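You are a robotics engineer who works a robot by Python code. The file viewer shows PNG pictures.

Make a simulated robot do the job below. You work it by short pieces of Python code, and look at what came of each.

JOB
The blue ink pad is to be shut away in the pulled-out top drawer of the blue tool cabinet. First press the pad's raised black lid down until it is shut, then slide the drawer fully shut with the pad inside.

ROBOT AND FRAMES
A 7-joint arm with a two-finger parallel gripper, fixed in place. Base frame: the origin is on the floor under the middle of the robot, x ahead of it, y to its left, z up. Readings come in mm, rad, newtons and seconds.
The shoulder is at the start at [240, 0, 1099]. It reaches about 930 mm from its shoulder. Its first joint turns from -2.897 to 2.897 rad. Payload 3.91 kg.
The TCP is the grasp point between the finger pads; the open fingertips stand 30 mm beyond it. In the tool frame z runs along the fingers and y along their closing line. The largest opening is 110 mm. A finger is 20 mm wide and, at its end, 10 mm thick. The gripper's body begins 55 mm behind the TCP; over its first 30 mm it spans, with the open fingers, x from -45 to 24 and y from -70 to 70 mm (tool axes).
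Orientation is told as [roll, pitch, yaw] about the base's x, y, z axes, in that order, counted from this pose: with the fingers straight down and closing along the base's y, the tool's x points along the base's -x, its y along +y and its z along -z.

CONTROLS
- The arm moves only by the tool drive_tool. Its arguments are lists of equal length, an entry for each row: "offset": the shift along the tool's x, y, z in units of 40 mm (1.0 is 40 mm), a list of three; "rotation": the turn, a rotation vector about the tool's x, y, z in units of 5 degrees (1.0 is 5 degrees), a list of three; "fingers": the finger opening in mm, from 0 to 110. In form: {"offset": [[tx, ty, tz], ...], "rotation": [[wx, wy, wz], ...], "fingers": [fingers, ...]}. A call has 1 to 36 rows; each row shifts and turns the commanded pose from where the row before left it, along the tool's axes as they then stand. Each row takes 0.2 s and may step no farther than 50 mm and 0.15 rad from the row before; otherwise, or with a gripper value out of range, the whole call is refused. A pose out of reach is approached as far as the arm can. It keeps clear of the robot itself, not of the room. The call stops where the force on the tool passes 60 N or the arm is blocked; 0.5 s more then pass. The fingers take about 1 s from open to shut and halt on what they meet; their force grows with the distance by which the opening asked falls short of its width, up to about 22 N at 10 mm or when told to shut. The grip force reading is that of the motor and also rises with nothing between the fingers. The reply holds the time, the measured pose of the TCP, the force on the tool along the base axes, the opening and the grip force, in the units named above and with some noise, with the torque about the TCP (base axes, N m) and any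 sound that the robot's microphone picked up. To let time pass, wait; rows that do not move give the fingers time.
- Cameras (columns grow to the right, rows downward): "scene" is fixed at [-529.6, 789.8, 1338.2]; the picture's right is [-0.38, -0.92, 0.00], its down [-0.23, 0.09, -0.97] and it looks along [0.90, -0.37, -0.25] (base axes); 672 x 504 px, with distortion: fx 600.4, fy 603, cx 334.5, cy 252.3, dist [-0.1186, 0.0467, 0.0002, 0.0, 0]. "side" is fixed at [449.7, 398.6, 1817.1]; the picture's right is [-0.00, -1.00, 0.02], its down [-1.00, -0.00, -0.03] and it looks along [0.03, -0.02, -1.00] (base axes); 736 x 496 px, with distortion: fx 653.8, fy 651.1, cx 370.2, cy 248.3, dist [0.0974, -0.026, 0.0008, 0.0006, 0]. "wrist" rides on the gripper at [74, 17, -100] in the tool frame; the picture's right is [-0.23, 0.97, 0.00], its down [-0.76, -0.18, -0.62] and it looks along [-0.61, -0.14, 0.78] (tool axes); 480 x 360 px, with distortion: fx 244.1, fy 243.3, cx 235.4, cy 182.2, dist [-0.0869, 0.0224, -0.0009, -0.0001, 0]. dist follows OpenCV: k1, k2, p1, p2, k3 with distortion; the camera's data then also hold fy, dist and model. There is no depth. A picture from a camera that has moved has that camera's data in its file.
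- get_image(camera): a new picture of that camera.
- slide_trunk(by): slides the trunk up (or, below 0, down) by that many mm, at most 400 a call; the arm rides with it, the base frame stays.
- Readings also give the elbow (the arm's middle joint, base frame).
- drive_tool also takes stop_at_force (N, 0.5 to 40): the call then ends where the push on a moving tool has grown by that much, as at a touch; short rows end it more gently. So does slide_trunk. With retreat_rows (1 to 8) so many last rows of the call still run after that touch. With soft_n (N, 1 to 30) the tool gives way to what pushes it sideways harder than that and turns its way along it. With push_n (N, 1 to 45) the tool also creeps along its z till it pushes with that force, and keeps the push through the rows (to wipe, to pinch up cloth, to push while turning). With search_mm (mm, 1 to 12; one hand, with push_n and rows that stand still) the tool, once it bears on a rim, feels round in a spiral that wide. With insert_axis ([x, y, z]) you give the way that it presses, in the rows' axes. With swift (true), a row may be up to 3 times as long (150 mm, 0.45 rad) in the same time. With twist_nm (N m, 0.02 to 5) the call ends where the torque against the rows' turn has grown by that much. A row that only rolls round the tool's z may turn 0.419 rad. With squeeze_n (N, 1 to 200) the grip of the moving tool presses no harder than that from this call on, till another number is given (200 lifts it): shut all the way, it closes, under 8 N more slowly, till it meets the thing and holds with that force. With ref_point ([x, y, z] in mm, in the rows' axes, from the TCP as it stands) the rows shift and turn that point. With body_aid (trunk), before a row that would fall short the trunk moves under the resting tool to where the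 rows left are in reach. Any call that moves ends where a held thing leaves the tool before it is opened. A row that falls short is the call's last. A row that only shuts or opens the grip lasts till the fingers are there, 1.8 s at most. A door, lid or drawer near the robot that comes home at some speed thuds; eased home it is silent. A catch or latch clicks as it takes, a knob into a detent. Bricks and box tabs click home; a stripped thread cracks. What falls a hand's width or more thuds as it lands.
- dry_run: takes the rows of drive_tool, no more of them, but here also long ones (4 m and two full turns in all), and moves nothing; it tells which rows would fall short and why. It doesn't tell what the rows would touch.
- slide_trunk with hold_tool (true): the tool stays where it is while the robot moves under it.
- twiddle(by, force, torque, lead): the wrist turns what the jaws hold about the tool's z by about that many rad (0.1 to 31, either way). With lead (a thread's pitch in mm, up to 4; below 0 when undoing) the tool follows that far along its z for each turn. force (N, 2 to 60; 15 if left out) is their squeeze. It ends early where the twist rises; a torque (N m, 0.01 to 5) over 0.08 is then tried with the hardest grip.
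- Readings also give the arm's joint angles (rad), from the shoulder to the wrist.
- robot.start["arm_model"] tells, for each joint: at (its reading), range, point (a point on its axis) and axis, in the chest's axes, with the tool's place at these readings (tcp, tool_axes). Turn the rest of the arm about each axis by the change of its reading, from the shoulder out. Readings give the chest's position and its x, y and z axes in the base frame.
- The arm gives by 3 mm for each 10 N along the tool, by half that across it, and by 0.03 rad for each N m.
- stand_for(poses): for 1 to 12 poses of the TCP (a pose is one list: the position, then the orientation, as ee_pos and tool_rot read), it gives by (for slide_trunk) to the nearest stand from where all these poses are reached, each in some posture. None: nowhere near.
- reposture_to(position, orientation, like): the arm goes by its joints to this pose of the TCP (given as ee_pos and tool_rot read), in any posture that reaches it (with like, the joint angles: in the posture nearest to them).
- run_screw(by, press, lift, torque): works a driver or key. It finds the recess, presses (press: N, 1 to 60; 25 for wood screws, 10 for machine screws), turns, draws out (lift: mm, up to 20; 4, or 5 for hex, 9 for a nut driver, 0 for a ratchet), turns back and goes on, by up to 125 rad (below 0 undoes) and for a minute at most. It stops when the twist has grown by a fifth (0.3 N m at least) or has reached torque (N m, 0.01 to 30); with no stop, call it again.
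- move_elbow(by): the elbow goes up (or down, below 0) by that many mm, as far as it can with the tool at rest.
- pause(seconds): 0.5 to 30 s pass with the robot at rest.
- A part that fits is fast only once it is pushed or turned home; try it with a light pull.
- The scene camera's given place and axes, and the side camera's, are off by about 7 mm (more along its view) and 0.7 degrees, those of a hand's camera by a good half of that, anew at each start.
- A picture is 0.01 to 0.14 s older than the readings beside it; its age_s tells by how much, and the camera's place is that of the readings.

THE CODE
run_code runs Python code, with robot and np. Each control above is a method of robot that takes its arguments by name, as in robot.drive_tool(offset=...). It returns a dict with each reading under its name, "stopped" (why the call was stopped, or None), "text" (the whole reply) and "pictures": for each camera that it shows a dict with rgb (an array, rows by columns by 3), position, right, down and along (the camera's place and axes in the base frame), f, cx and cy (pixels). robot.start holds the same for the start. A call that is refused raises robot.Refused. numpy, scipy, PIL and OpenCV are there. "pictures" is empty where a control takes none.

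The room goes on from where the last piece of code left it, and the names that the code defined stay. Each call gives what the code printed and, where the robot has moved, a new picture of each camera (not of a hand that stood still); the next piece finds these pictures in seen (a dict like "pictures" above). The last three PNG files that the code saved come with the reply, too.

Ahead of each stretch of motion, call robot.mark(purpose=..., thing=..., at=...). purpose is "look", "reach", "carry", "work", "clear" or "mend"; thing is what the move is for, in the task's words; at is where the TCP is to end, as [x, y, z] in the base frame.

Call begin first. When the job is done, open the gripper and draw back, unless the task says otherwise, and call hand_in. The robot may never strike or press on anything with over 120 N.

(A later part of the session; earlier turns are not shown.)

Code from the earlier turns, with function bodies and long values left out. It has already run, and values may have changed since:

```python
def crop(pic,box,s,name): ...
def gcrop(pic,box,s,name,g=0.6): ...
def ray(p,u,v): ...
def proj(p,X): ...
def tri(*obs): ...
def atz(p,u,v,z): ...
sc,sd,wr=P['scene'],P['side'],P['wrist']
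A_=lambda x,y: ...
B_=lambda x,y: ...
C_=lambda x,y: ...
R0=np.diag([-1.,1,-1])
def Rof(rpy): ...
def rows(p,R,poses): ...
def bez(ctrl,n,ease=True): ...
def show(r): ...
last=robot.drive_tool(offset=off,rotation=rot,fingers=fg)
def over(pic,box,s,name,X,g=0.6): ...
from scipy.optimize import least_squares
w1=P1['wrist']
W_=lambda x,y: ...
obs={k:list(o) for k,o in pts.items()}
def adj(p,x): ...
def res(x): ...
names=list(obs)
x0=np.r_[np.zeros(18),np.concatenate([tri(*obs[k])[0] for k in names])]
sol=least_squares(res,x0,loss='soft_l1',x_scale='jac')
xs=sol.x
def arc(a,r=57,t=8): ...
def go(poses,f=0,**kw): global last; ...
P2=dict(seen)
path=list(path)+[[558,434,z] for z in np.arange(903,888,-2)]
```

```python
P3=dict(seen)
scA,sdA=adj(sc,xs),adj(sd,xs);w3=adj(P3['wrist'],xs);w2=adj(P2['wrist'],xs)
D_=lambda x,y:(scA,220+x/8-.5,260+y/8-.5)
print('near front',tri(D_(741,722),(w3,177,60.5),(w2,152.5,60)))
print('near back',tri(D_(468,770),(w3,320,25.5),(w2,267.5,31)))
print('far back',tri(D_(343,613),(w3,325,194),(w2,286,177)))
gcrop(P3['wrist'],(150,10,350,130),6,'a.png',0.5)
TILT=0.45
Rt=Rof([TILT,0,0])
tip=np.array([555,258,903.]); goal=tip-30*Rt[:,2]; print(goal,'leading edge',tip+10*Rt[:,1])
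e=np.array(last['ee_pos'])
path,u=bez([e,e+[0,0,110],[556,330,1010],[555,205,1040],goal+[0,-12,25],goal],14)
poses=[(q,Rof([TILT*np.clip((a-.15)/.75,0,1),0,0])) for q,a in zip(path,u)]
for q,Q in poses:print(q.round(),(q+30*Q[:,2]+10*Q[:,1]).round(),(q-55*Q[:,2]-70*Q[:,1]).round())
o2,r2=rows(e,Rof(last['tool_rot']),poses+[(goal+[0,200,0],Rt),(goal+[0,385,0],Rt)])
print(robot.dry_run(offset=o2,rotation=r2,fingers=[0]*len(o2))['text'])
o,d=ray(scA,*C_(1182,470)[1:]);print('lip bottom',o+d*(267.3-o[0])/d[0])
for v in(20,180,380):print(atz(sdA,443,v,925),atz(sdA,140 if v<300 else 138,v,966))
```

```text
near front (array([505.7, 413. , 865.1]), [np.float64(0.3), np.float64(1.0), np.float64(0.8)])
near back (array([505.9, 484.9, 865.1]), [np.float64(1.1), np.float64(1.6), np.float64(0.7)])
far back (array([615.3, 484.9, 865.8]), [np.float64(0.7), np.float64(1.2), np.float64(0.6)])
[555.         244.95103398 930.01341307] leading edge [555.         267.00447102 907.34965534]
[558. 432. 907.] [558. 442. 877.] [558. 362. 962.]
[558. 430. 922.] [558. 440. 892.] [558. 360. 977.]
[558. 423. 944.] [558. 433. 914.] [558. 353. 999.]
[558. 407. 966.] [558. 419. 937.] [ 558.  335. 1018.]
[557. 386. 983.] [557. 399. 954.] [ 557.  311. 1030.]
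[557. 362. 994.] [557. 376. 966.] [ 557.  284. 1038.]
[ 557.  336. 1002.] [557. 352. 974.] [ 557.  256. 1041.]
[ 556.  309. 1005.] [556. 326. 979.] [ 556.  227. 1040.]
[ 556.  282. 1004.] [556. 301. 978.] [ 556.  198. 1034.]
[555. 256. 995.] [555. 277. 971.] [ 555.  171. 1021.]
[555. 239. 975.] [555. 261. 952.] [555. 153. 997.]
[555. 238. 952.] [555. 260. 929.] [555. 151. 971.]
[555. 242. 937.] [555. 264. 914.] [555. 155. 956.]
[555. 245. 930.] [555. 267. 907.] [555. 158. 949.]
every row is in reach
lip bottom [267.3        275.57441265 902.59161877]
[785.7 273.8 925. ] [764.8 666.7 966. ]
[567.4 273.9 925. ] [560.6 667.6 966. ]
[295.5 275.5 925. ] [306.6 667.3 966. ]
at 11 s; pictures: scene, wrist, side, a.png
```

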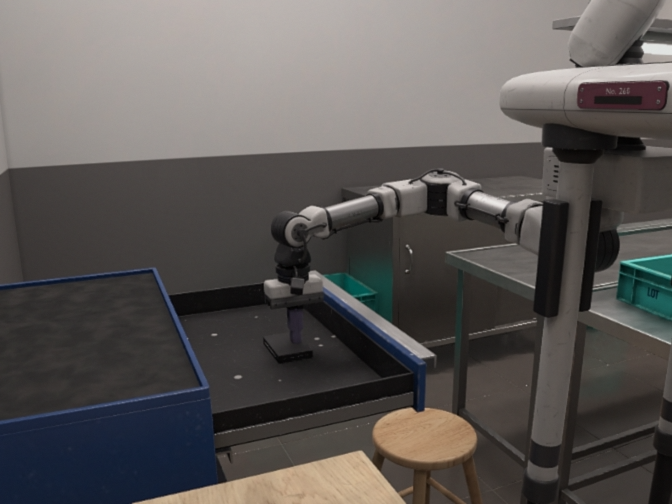

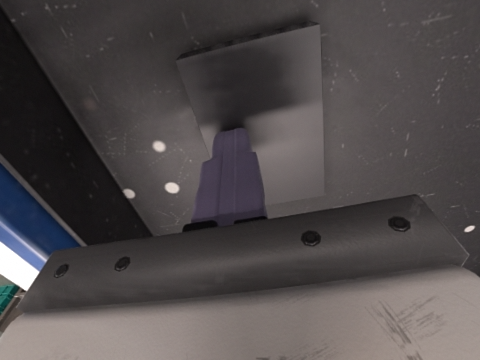

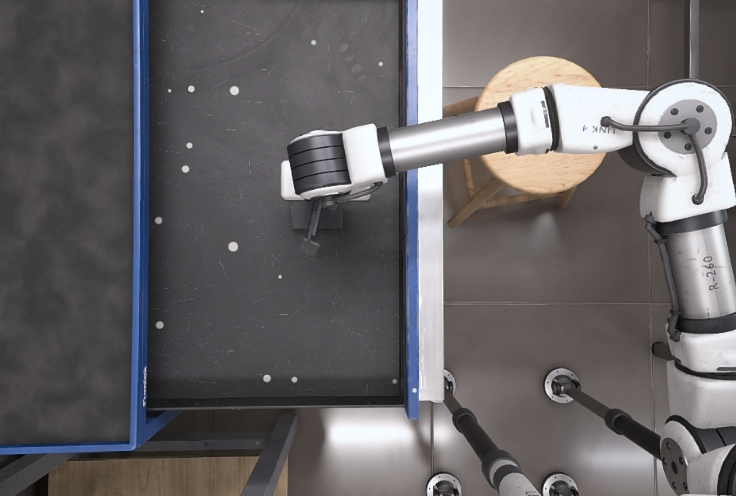

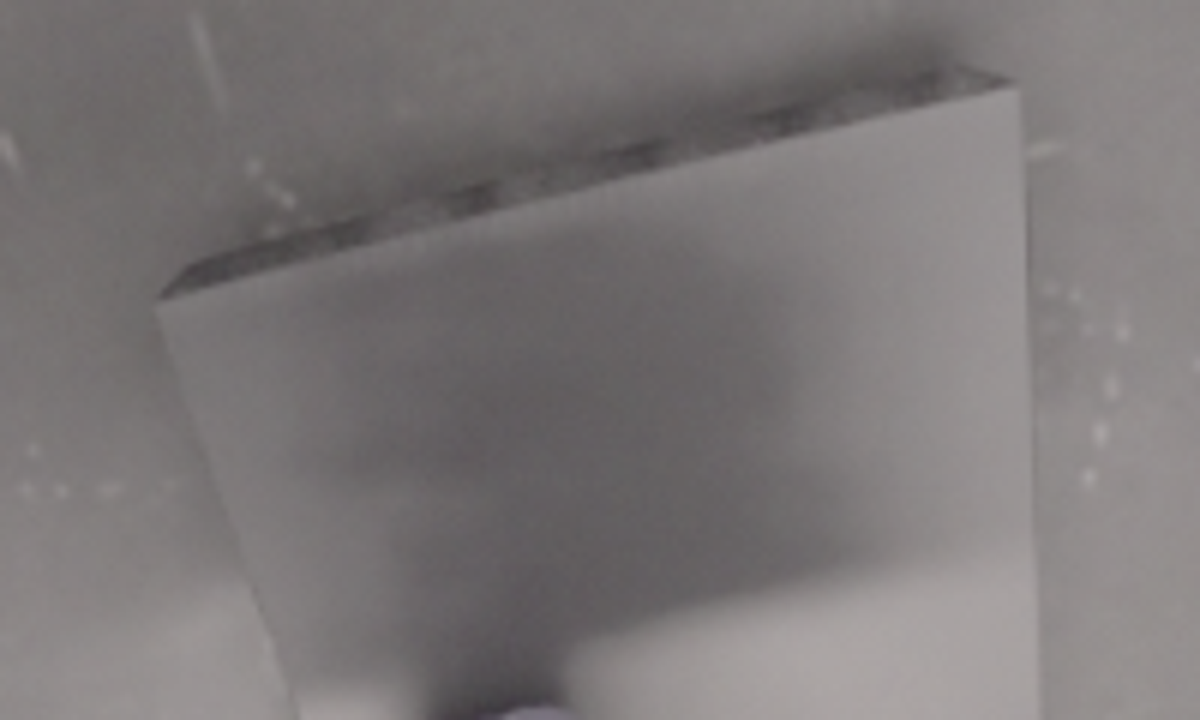

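```python
tip=np.array([555,255,907.]); goal=tip-30*Rt[:,2]
path,u=bez([e,e+[0,0,110],[556,330,1010],[555,205,1040],goal+[0,-10,25],goal],14)
poses=[(q,Rof([TILT*np.clip((a-.15)/.75,0,1),0,0])) for q,a in zip(path,u)]
robot.mark(purpose="reach",thing="the top drawer's handle",at=goal.round().tolist())
go(poses)
pp=robot.get_image(camera='scene')['pictures']['scene']
gcrop(pp,(240,230,450,400),5,'a.png')
```

```text
t: 13.8
ee_pos: [557.1, 243.0, 936.0]
tool_rot: [0.445, 0.004, -0.003]
ft_force: [-0.5, 0.8, 0.4]
torque: [0.02, -0.01, -0.01]
opening: 0.0
grip_force: 17.1
joint angles: [0.707, 1.566, -1.499, 2.318, -1.545, 1.182, -1.522]
elbow: [536.0, -205.8, 1101.0]
joints allow a turn about the tool's z of: [4.538, -1.396]
trunk travel left (down, up): [-613.0, 69.0]
chest position: [139.0, 0.7, 1098.1]
chest axes: [[1.0, 0.0, 0.0001], [0.0, 1.0, 0.0], [-0.0001, 0.0, 1.0]]
at 14 s; pictures: scene, wrist, side, a.png
```

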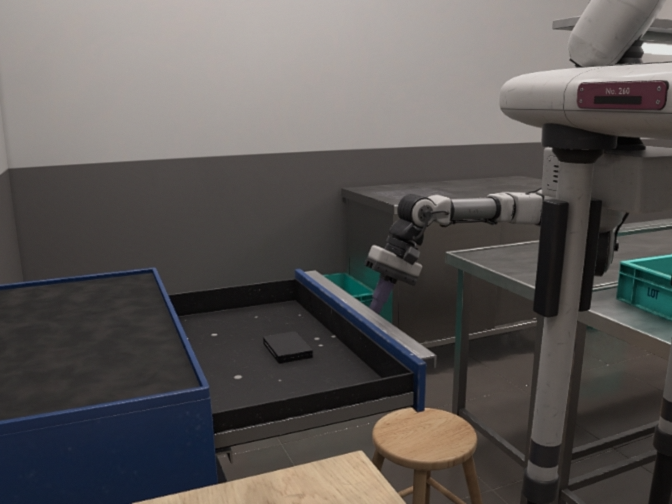

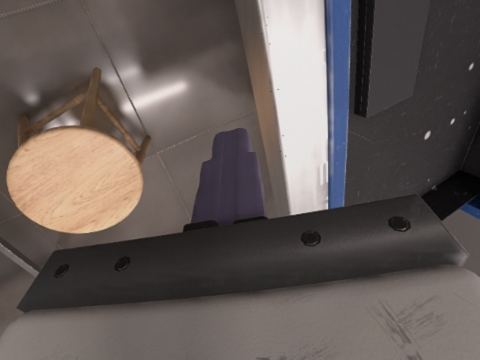

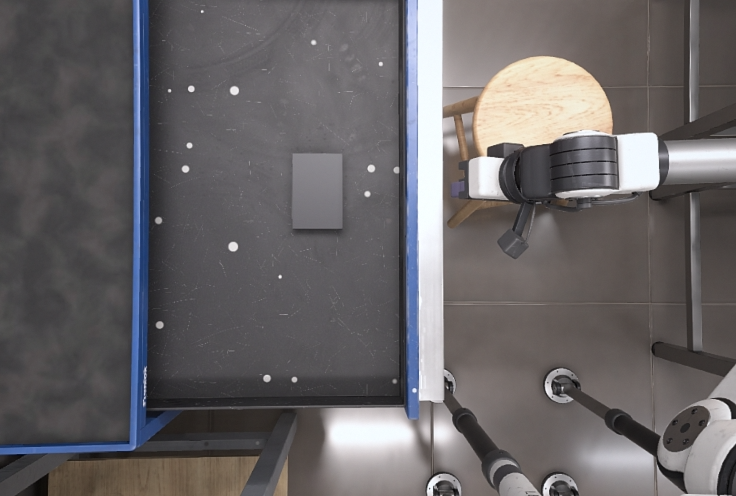

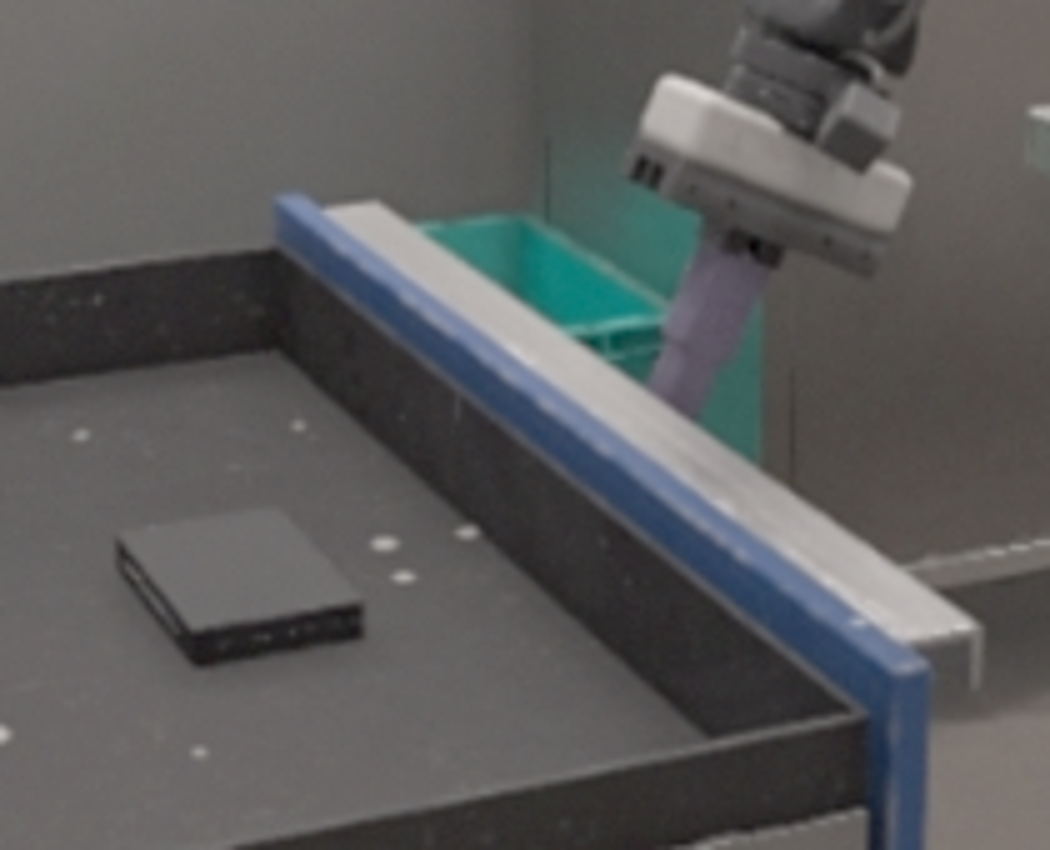

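```python
robot.mark(purpose="work",thing="the top drawer of the blue tool cabinet",at=[556,612,933])
e=np.array(last['ee_pos'])
st=np.array([4,4,4,5,7,9,11,13]+[14]*16+[13,11,9,7,6,5],float)
ys=e[1]+np.cumsum(st);print(ys[-1],len(st))
zs=np.interp(np.arange(1,len(st)+1),[0,3],[e[2],933])
go([([556.5,y,z],Rt) for y,z in zip(ys,zs)])
pp=robot.get_image(camera='scene')['pictures']['scene']
gcrop(pp,(120,220,330,480),4,'a.png')
```

```text
575.0 30
t: 20.2
ee_pos: [555.1, 572.8, 932.4]
tool_rot: [0.45, -0.001, 0.002]
ft_force: [-0.3, -1.9, -0.4]
torque: [-0.01, 0.02, 0.02]
opening: 0.0
grip_force: 17.9
joint angles: [-0.25, 1.6, -1.555, 1.487, -1.621, 1.147, -1.389]
elbow: [578.9, 122.2, 1108.4]
joints allow a turn about the tool's z of: [4.363, -1.571]
trunk travel left (down, up): [-613.0, 69.0]
chest position: [139.1, 0.6, 1098.0]
chest axes: [[1.0, 0.0, 0.0001], [0.0, 1.0, 0.0001], [-0.0001, -0.0001, 1.0]]
at 20 s; pictures: scene, wrist, side, a.png
```

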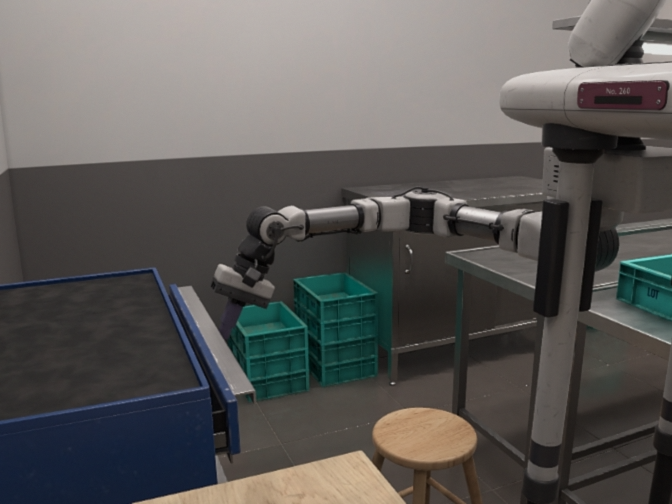

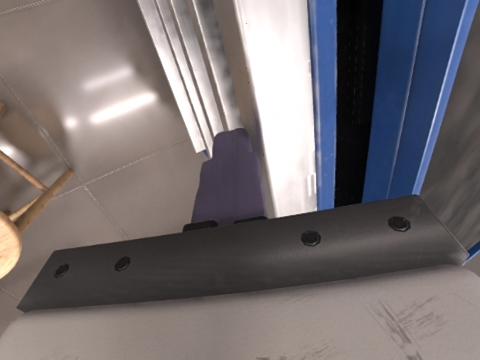

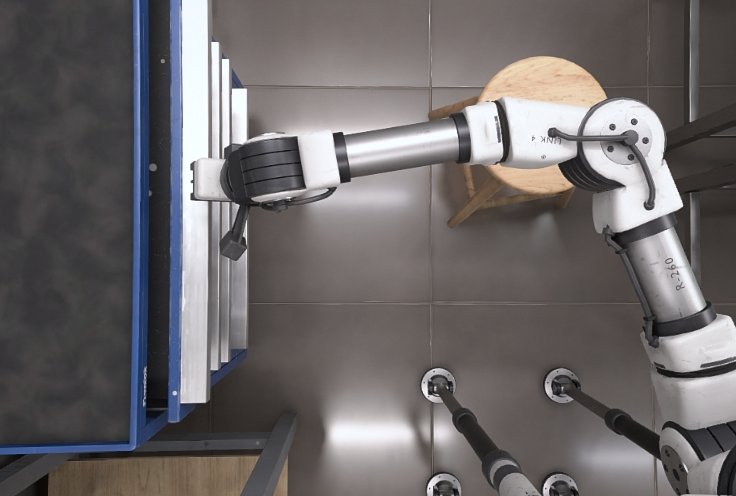

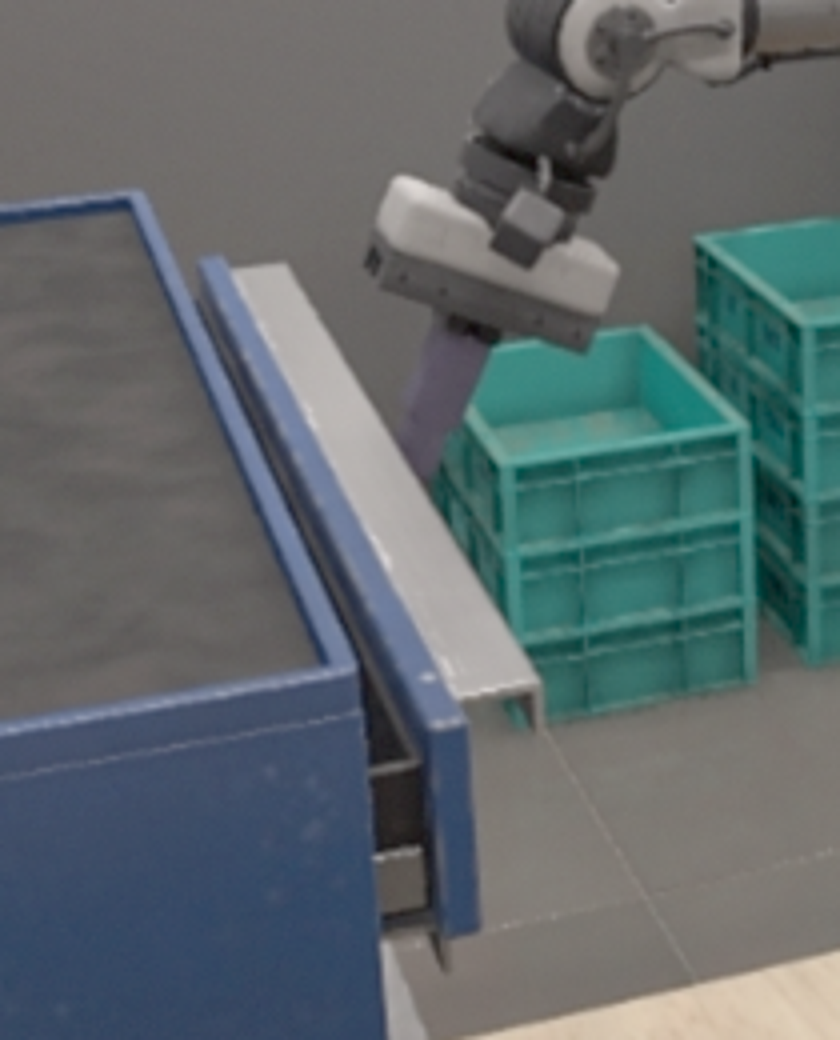

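```python
robot.mark(purpose="work",thing="the top drawer of the blue tool cabinet",at=[555,614,932])
e=np.array(last['ee_pos'])
st=np.array([5]*5+[4,3]+[2.5]*9)
go([(e+[0,d,0],Rt) for d in np.cumsum(st)],stop_at_force=18)
pp=robot.get_image(camera='scene')['pictures']['scene']
gcrop(pp,(120,220,330,480),4,'a.png')
pp=robot.get_image(camera='side')['pictures']['side']
gcrop(pp,(110,310,270,470),6,'b.png',0.9)
```

```text
t: 23.5
ee_pos: [555.7, 613.8, 931.6]
tool_rot: [0.441, -0.004, 0.001]
ft_force: [0.6, -4.1, 0.4]
torque: [-0.04, -0.01, -0.02]
opening: 0.0
grip_force: 17.5
joint angles: [-0.379, 1.599, -1.557, 1.306, -1.604, 1.155, -1.447]
elbow: [561.0, 166.1, 1107.2]
joints allow a turn about the tool's z of: [4.363, -1.571]
trunk travel left (down, up): [-613.0, 69.0]
chest position: [139.0, 0.3, 1098.1]
chest axes: [[1.0, 0.0, 0.0001], [0.0, 1.0, 0.0005], [-0.0001, -0.0005, 1.0]]
heard: click
stopped in row 14: the force on the tool changed by as much as was asked; the commanded pose now lies on the row's line, as far along as the tool got
at 24 s; pictures: scene, wrist, side, a.png, b.png
```

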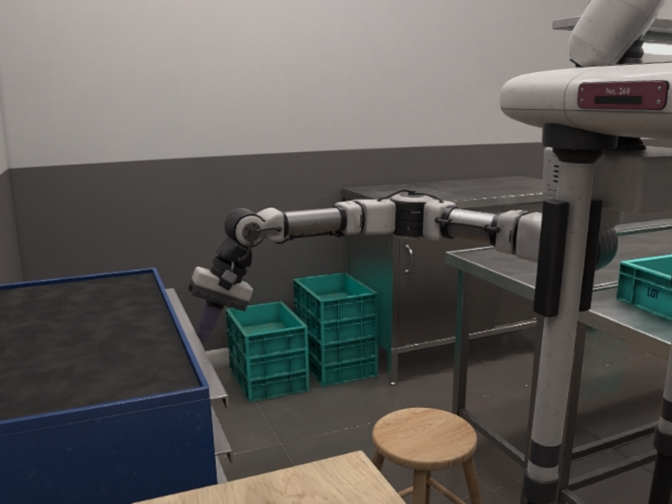

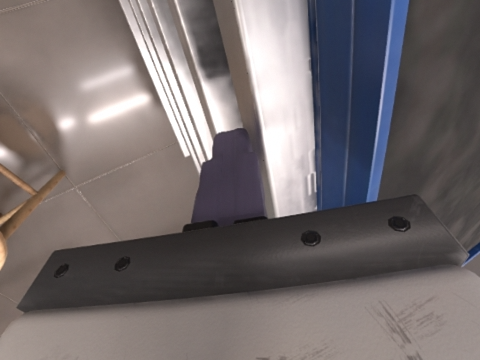

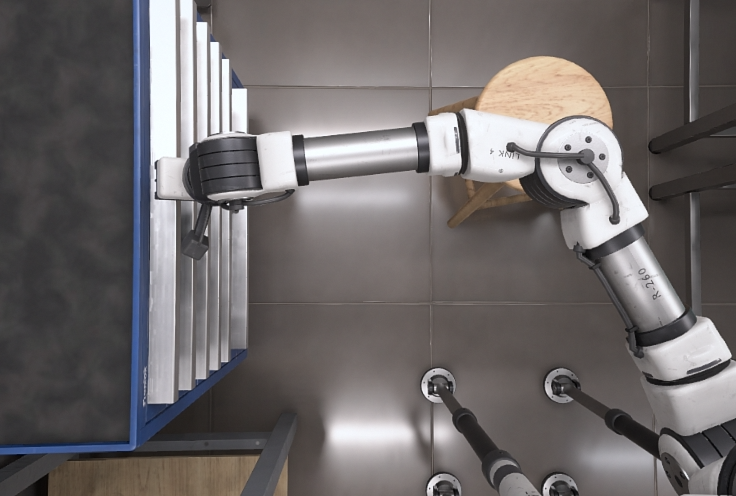

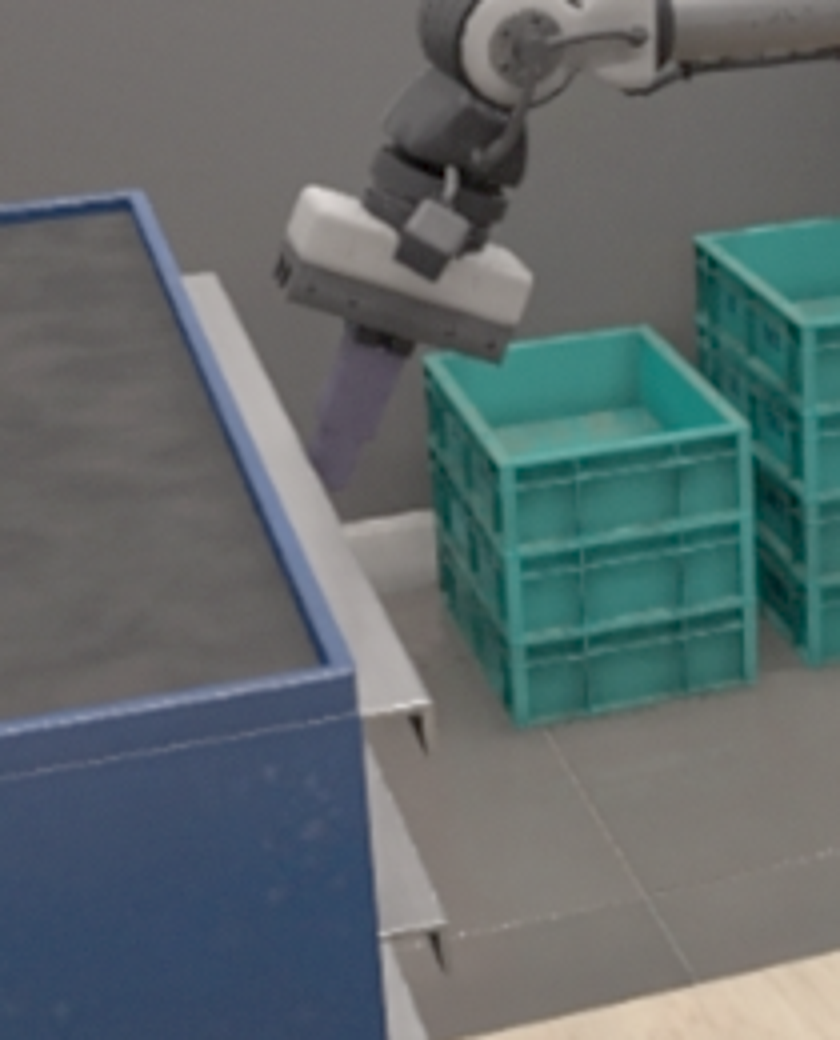

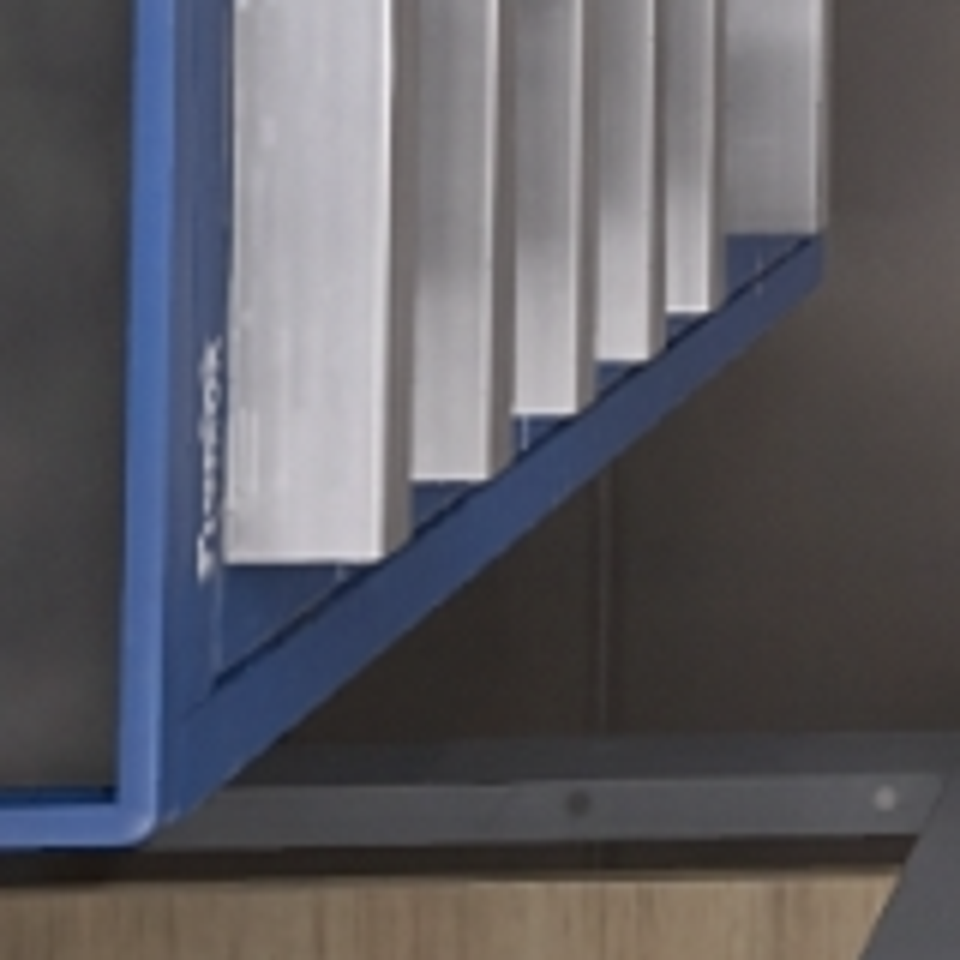

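```python
e=np.array(last['ee_pos']);g=np.array([555,470,1030.])
robot.mark(purpose="clear",thing="the top drawer of the blue tool cabinet",at=g.tolist())
path,u=bez([e,e+[0,-70,15],g],9)
go([(q,Rt) for q in path],f=[0,0,0,22,44,66,88,110,110])
pp=robot.get_image(camera='side')['pictures']['side']
gcrop(pp,(110,310,270,470),6,'b.png',0.9)
E_=lambda x,y:(scA,120+x/4-.5,220+y/4-.5);F_=lambda x,y:(sdA,110+x/6-.5,310+y/6-.5)
print('top handle',tri(E_(429,703),F_(382,561)),'second',tri(E_(446,923),F_(487,480)))
```

```text
t: 25.7
ee_pos: [554.4, 468.8, 1030.0]
tool_rot: [0.457, -0.001, -0.005]
ft_force: [0.7, -0.2, 0.9]
torque: [0.0, -0.03, 0.01]
opening: 110.0
grip_force: 0.0
joint angles: [0.033, 1.724, -1.4, 1.794, -1.485, 1.253, -1.339]
elbow: [595.4, 23.8, 1159.7]
joints allow a turn about the tool's z of: [4.363, -1.571]
trunk travel left (down, up): [-613.0, 69.0]
chest position: [139.1, 0.6, 1098.1]
chest axes: [[1.0, 0.0, 0.0], [0.0, 1.0, 0.0001], [0.0, -0.0001, 1.0]]
top handle (array([268.3, 635.2, 923.2]), [np.float64(0.1), np.float64(0.1)]) second (array([268.3, 635.1, 829.6]), [np.float64(0.3), np.float64(0.3)])
at 26 s; pictures: scene, wrist, side, b.png
```

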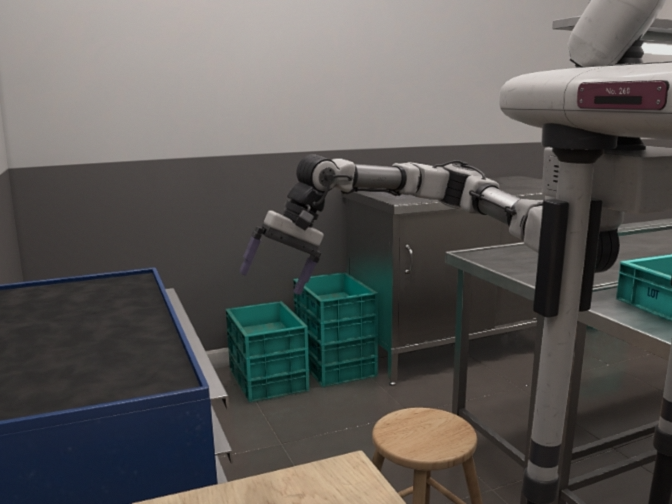

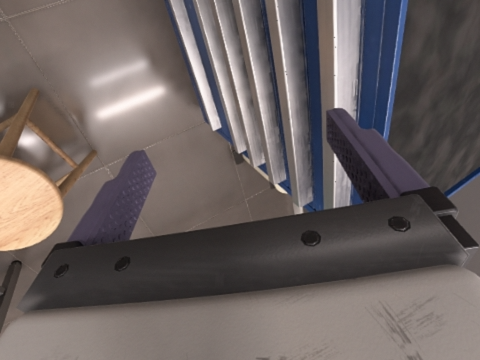

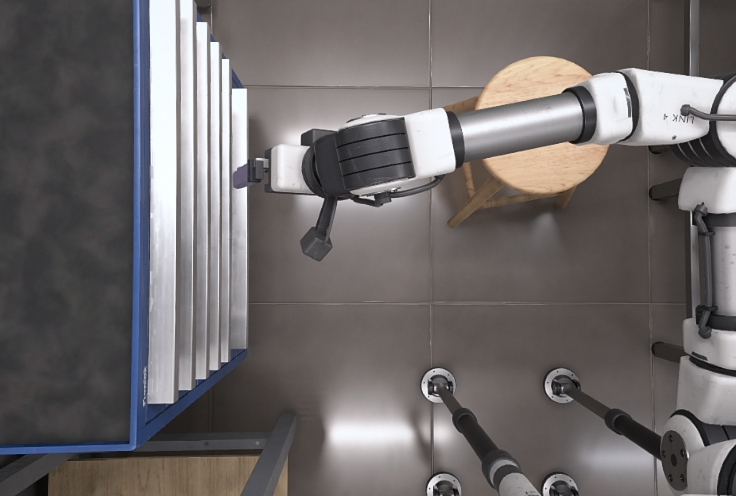

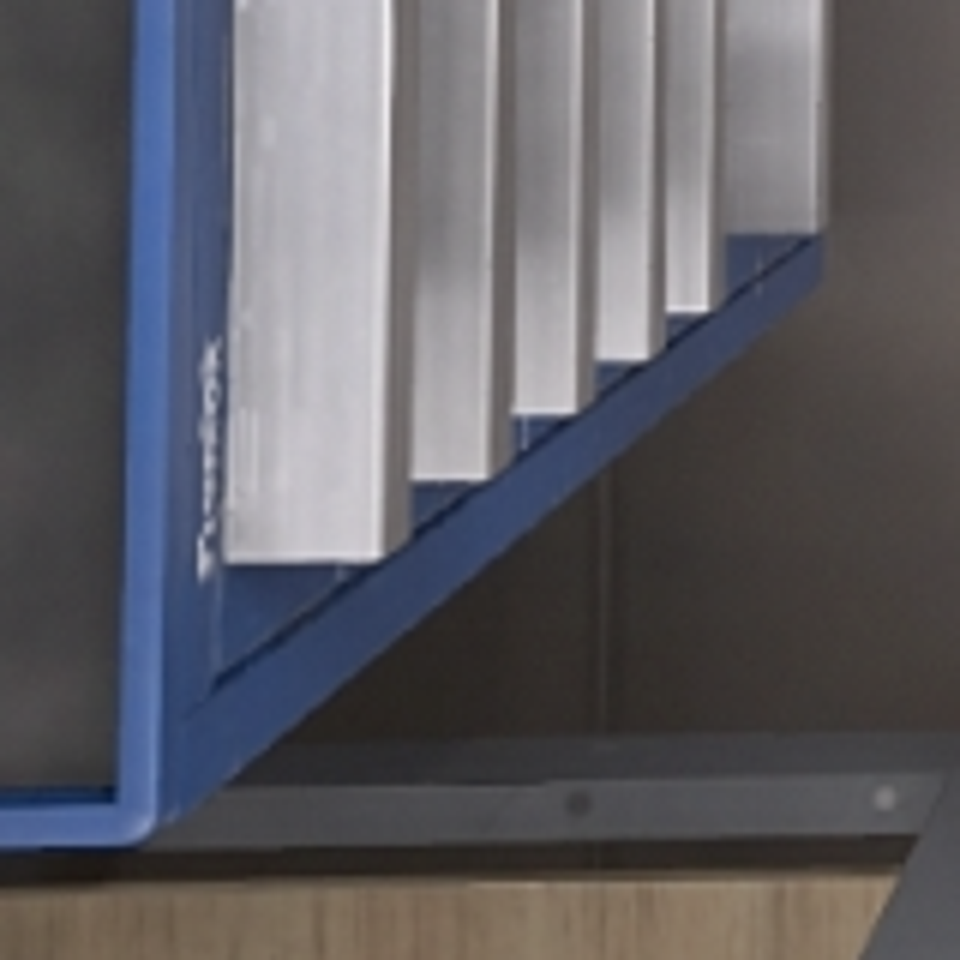

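Request:
hand_in()

```text
Handed in.
```

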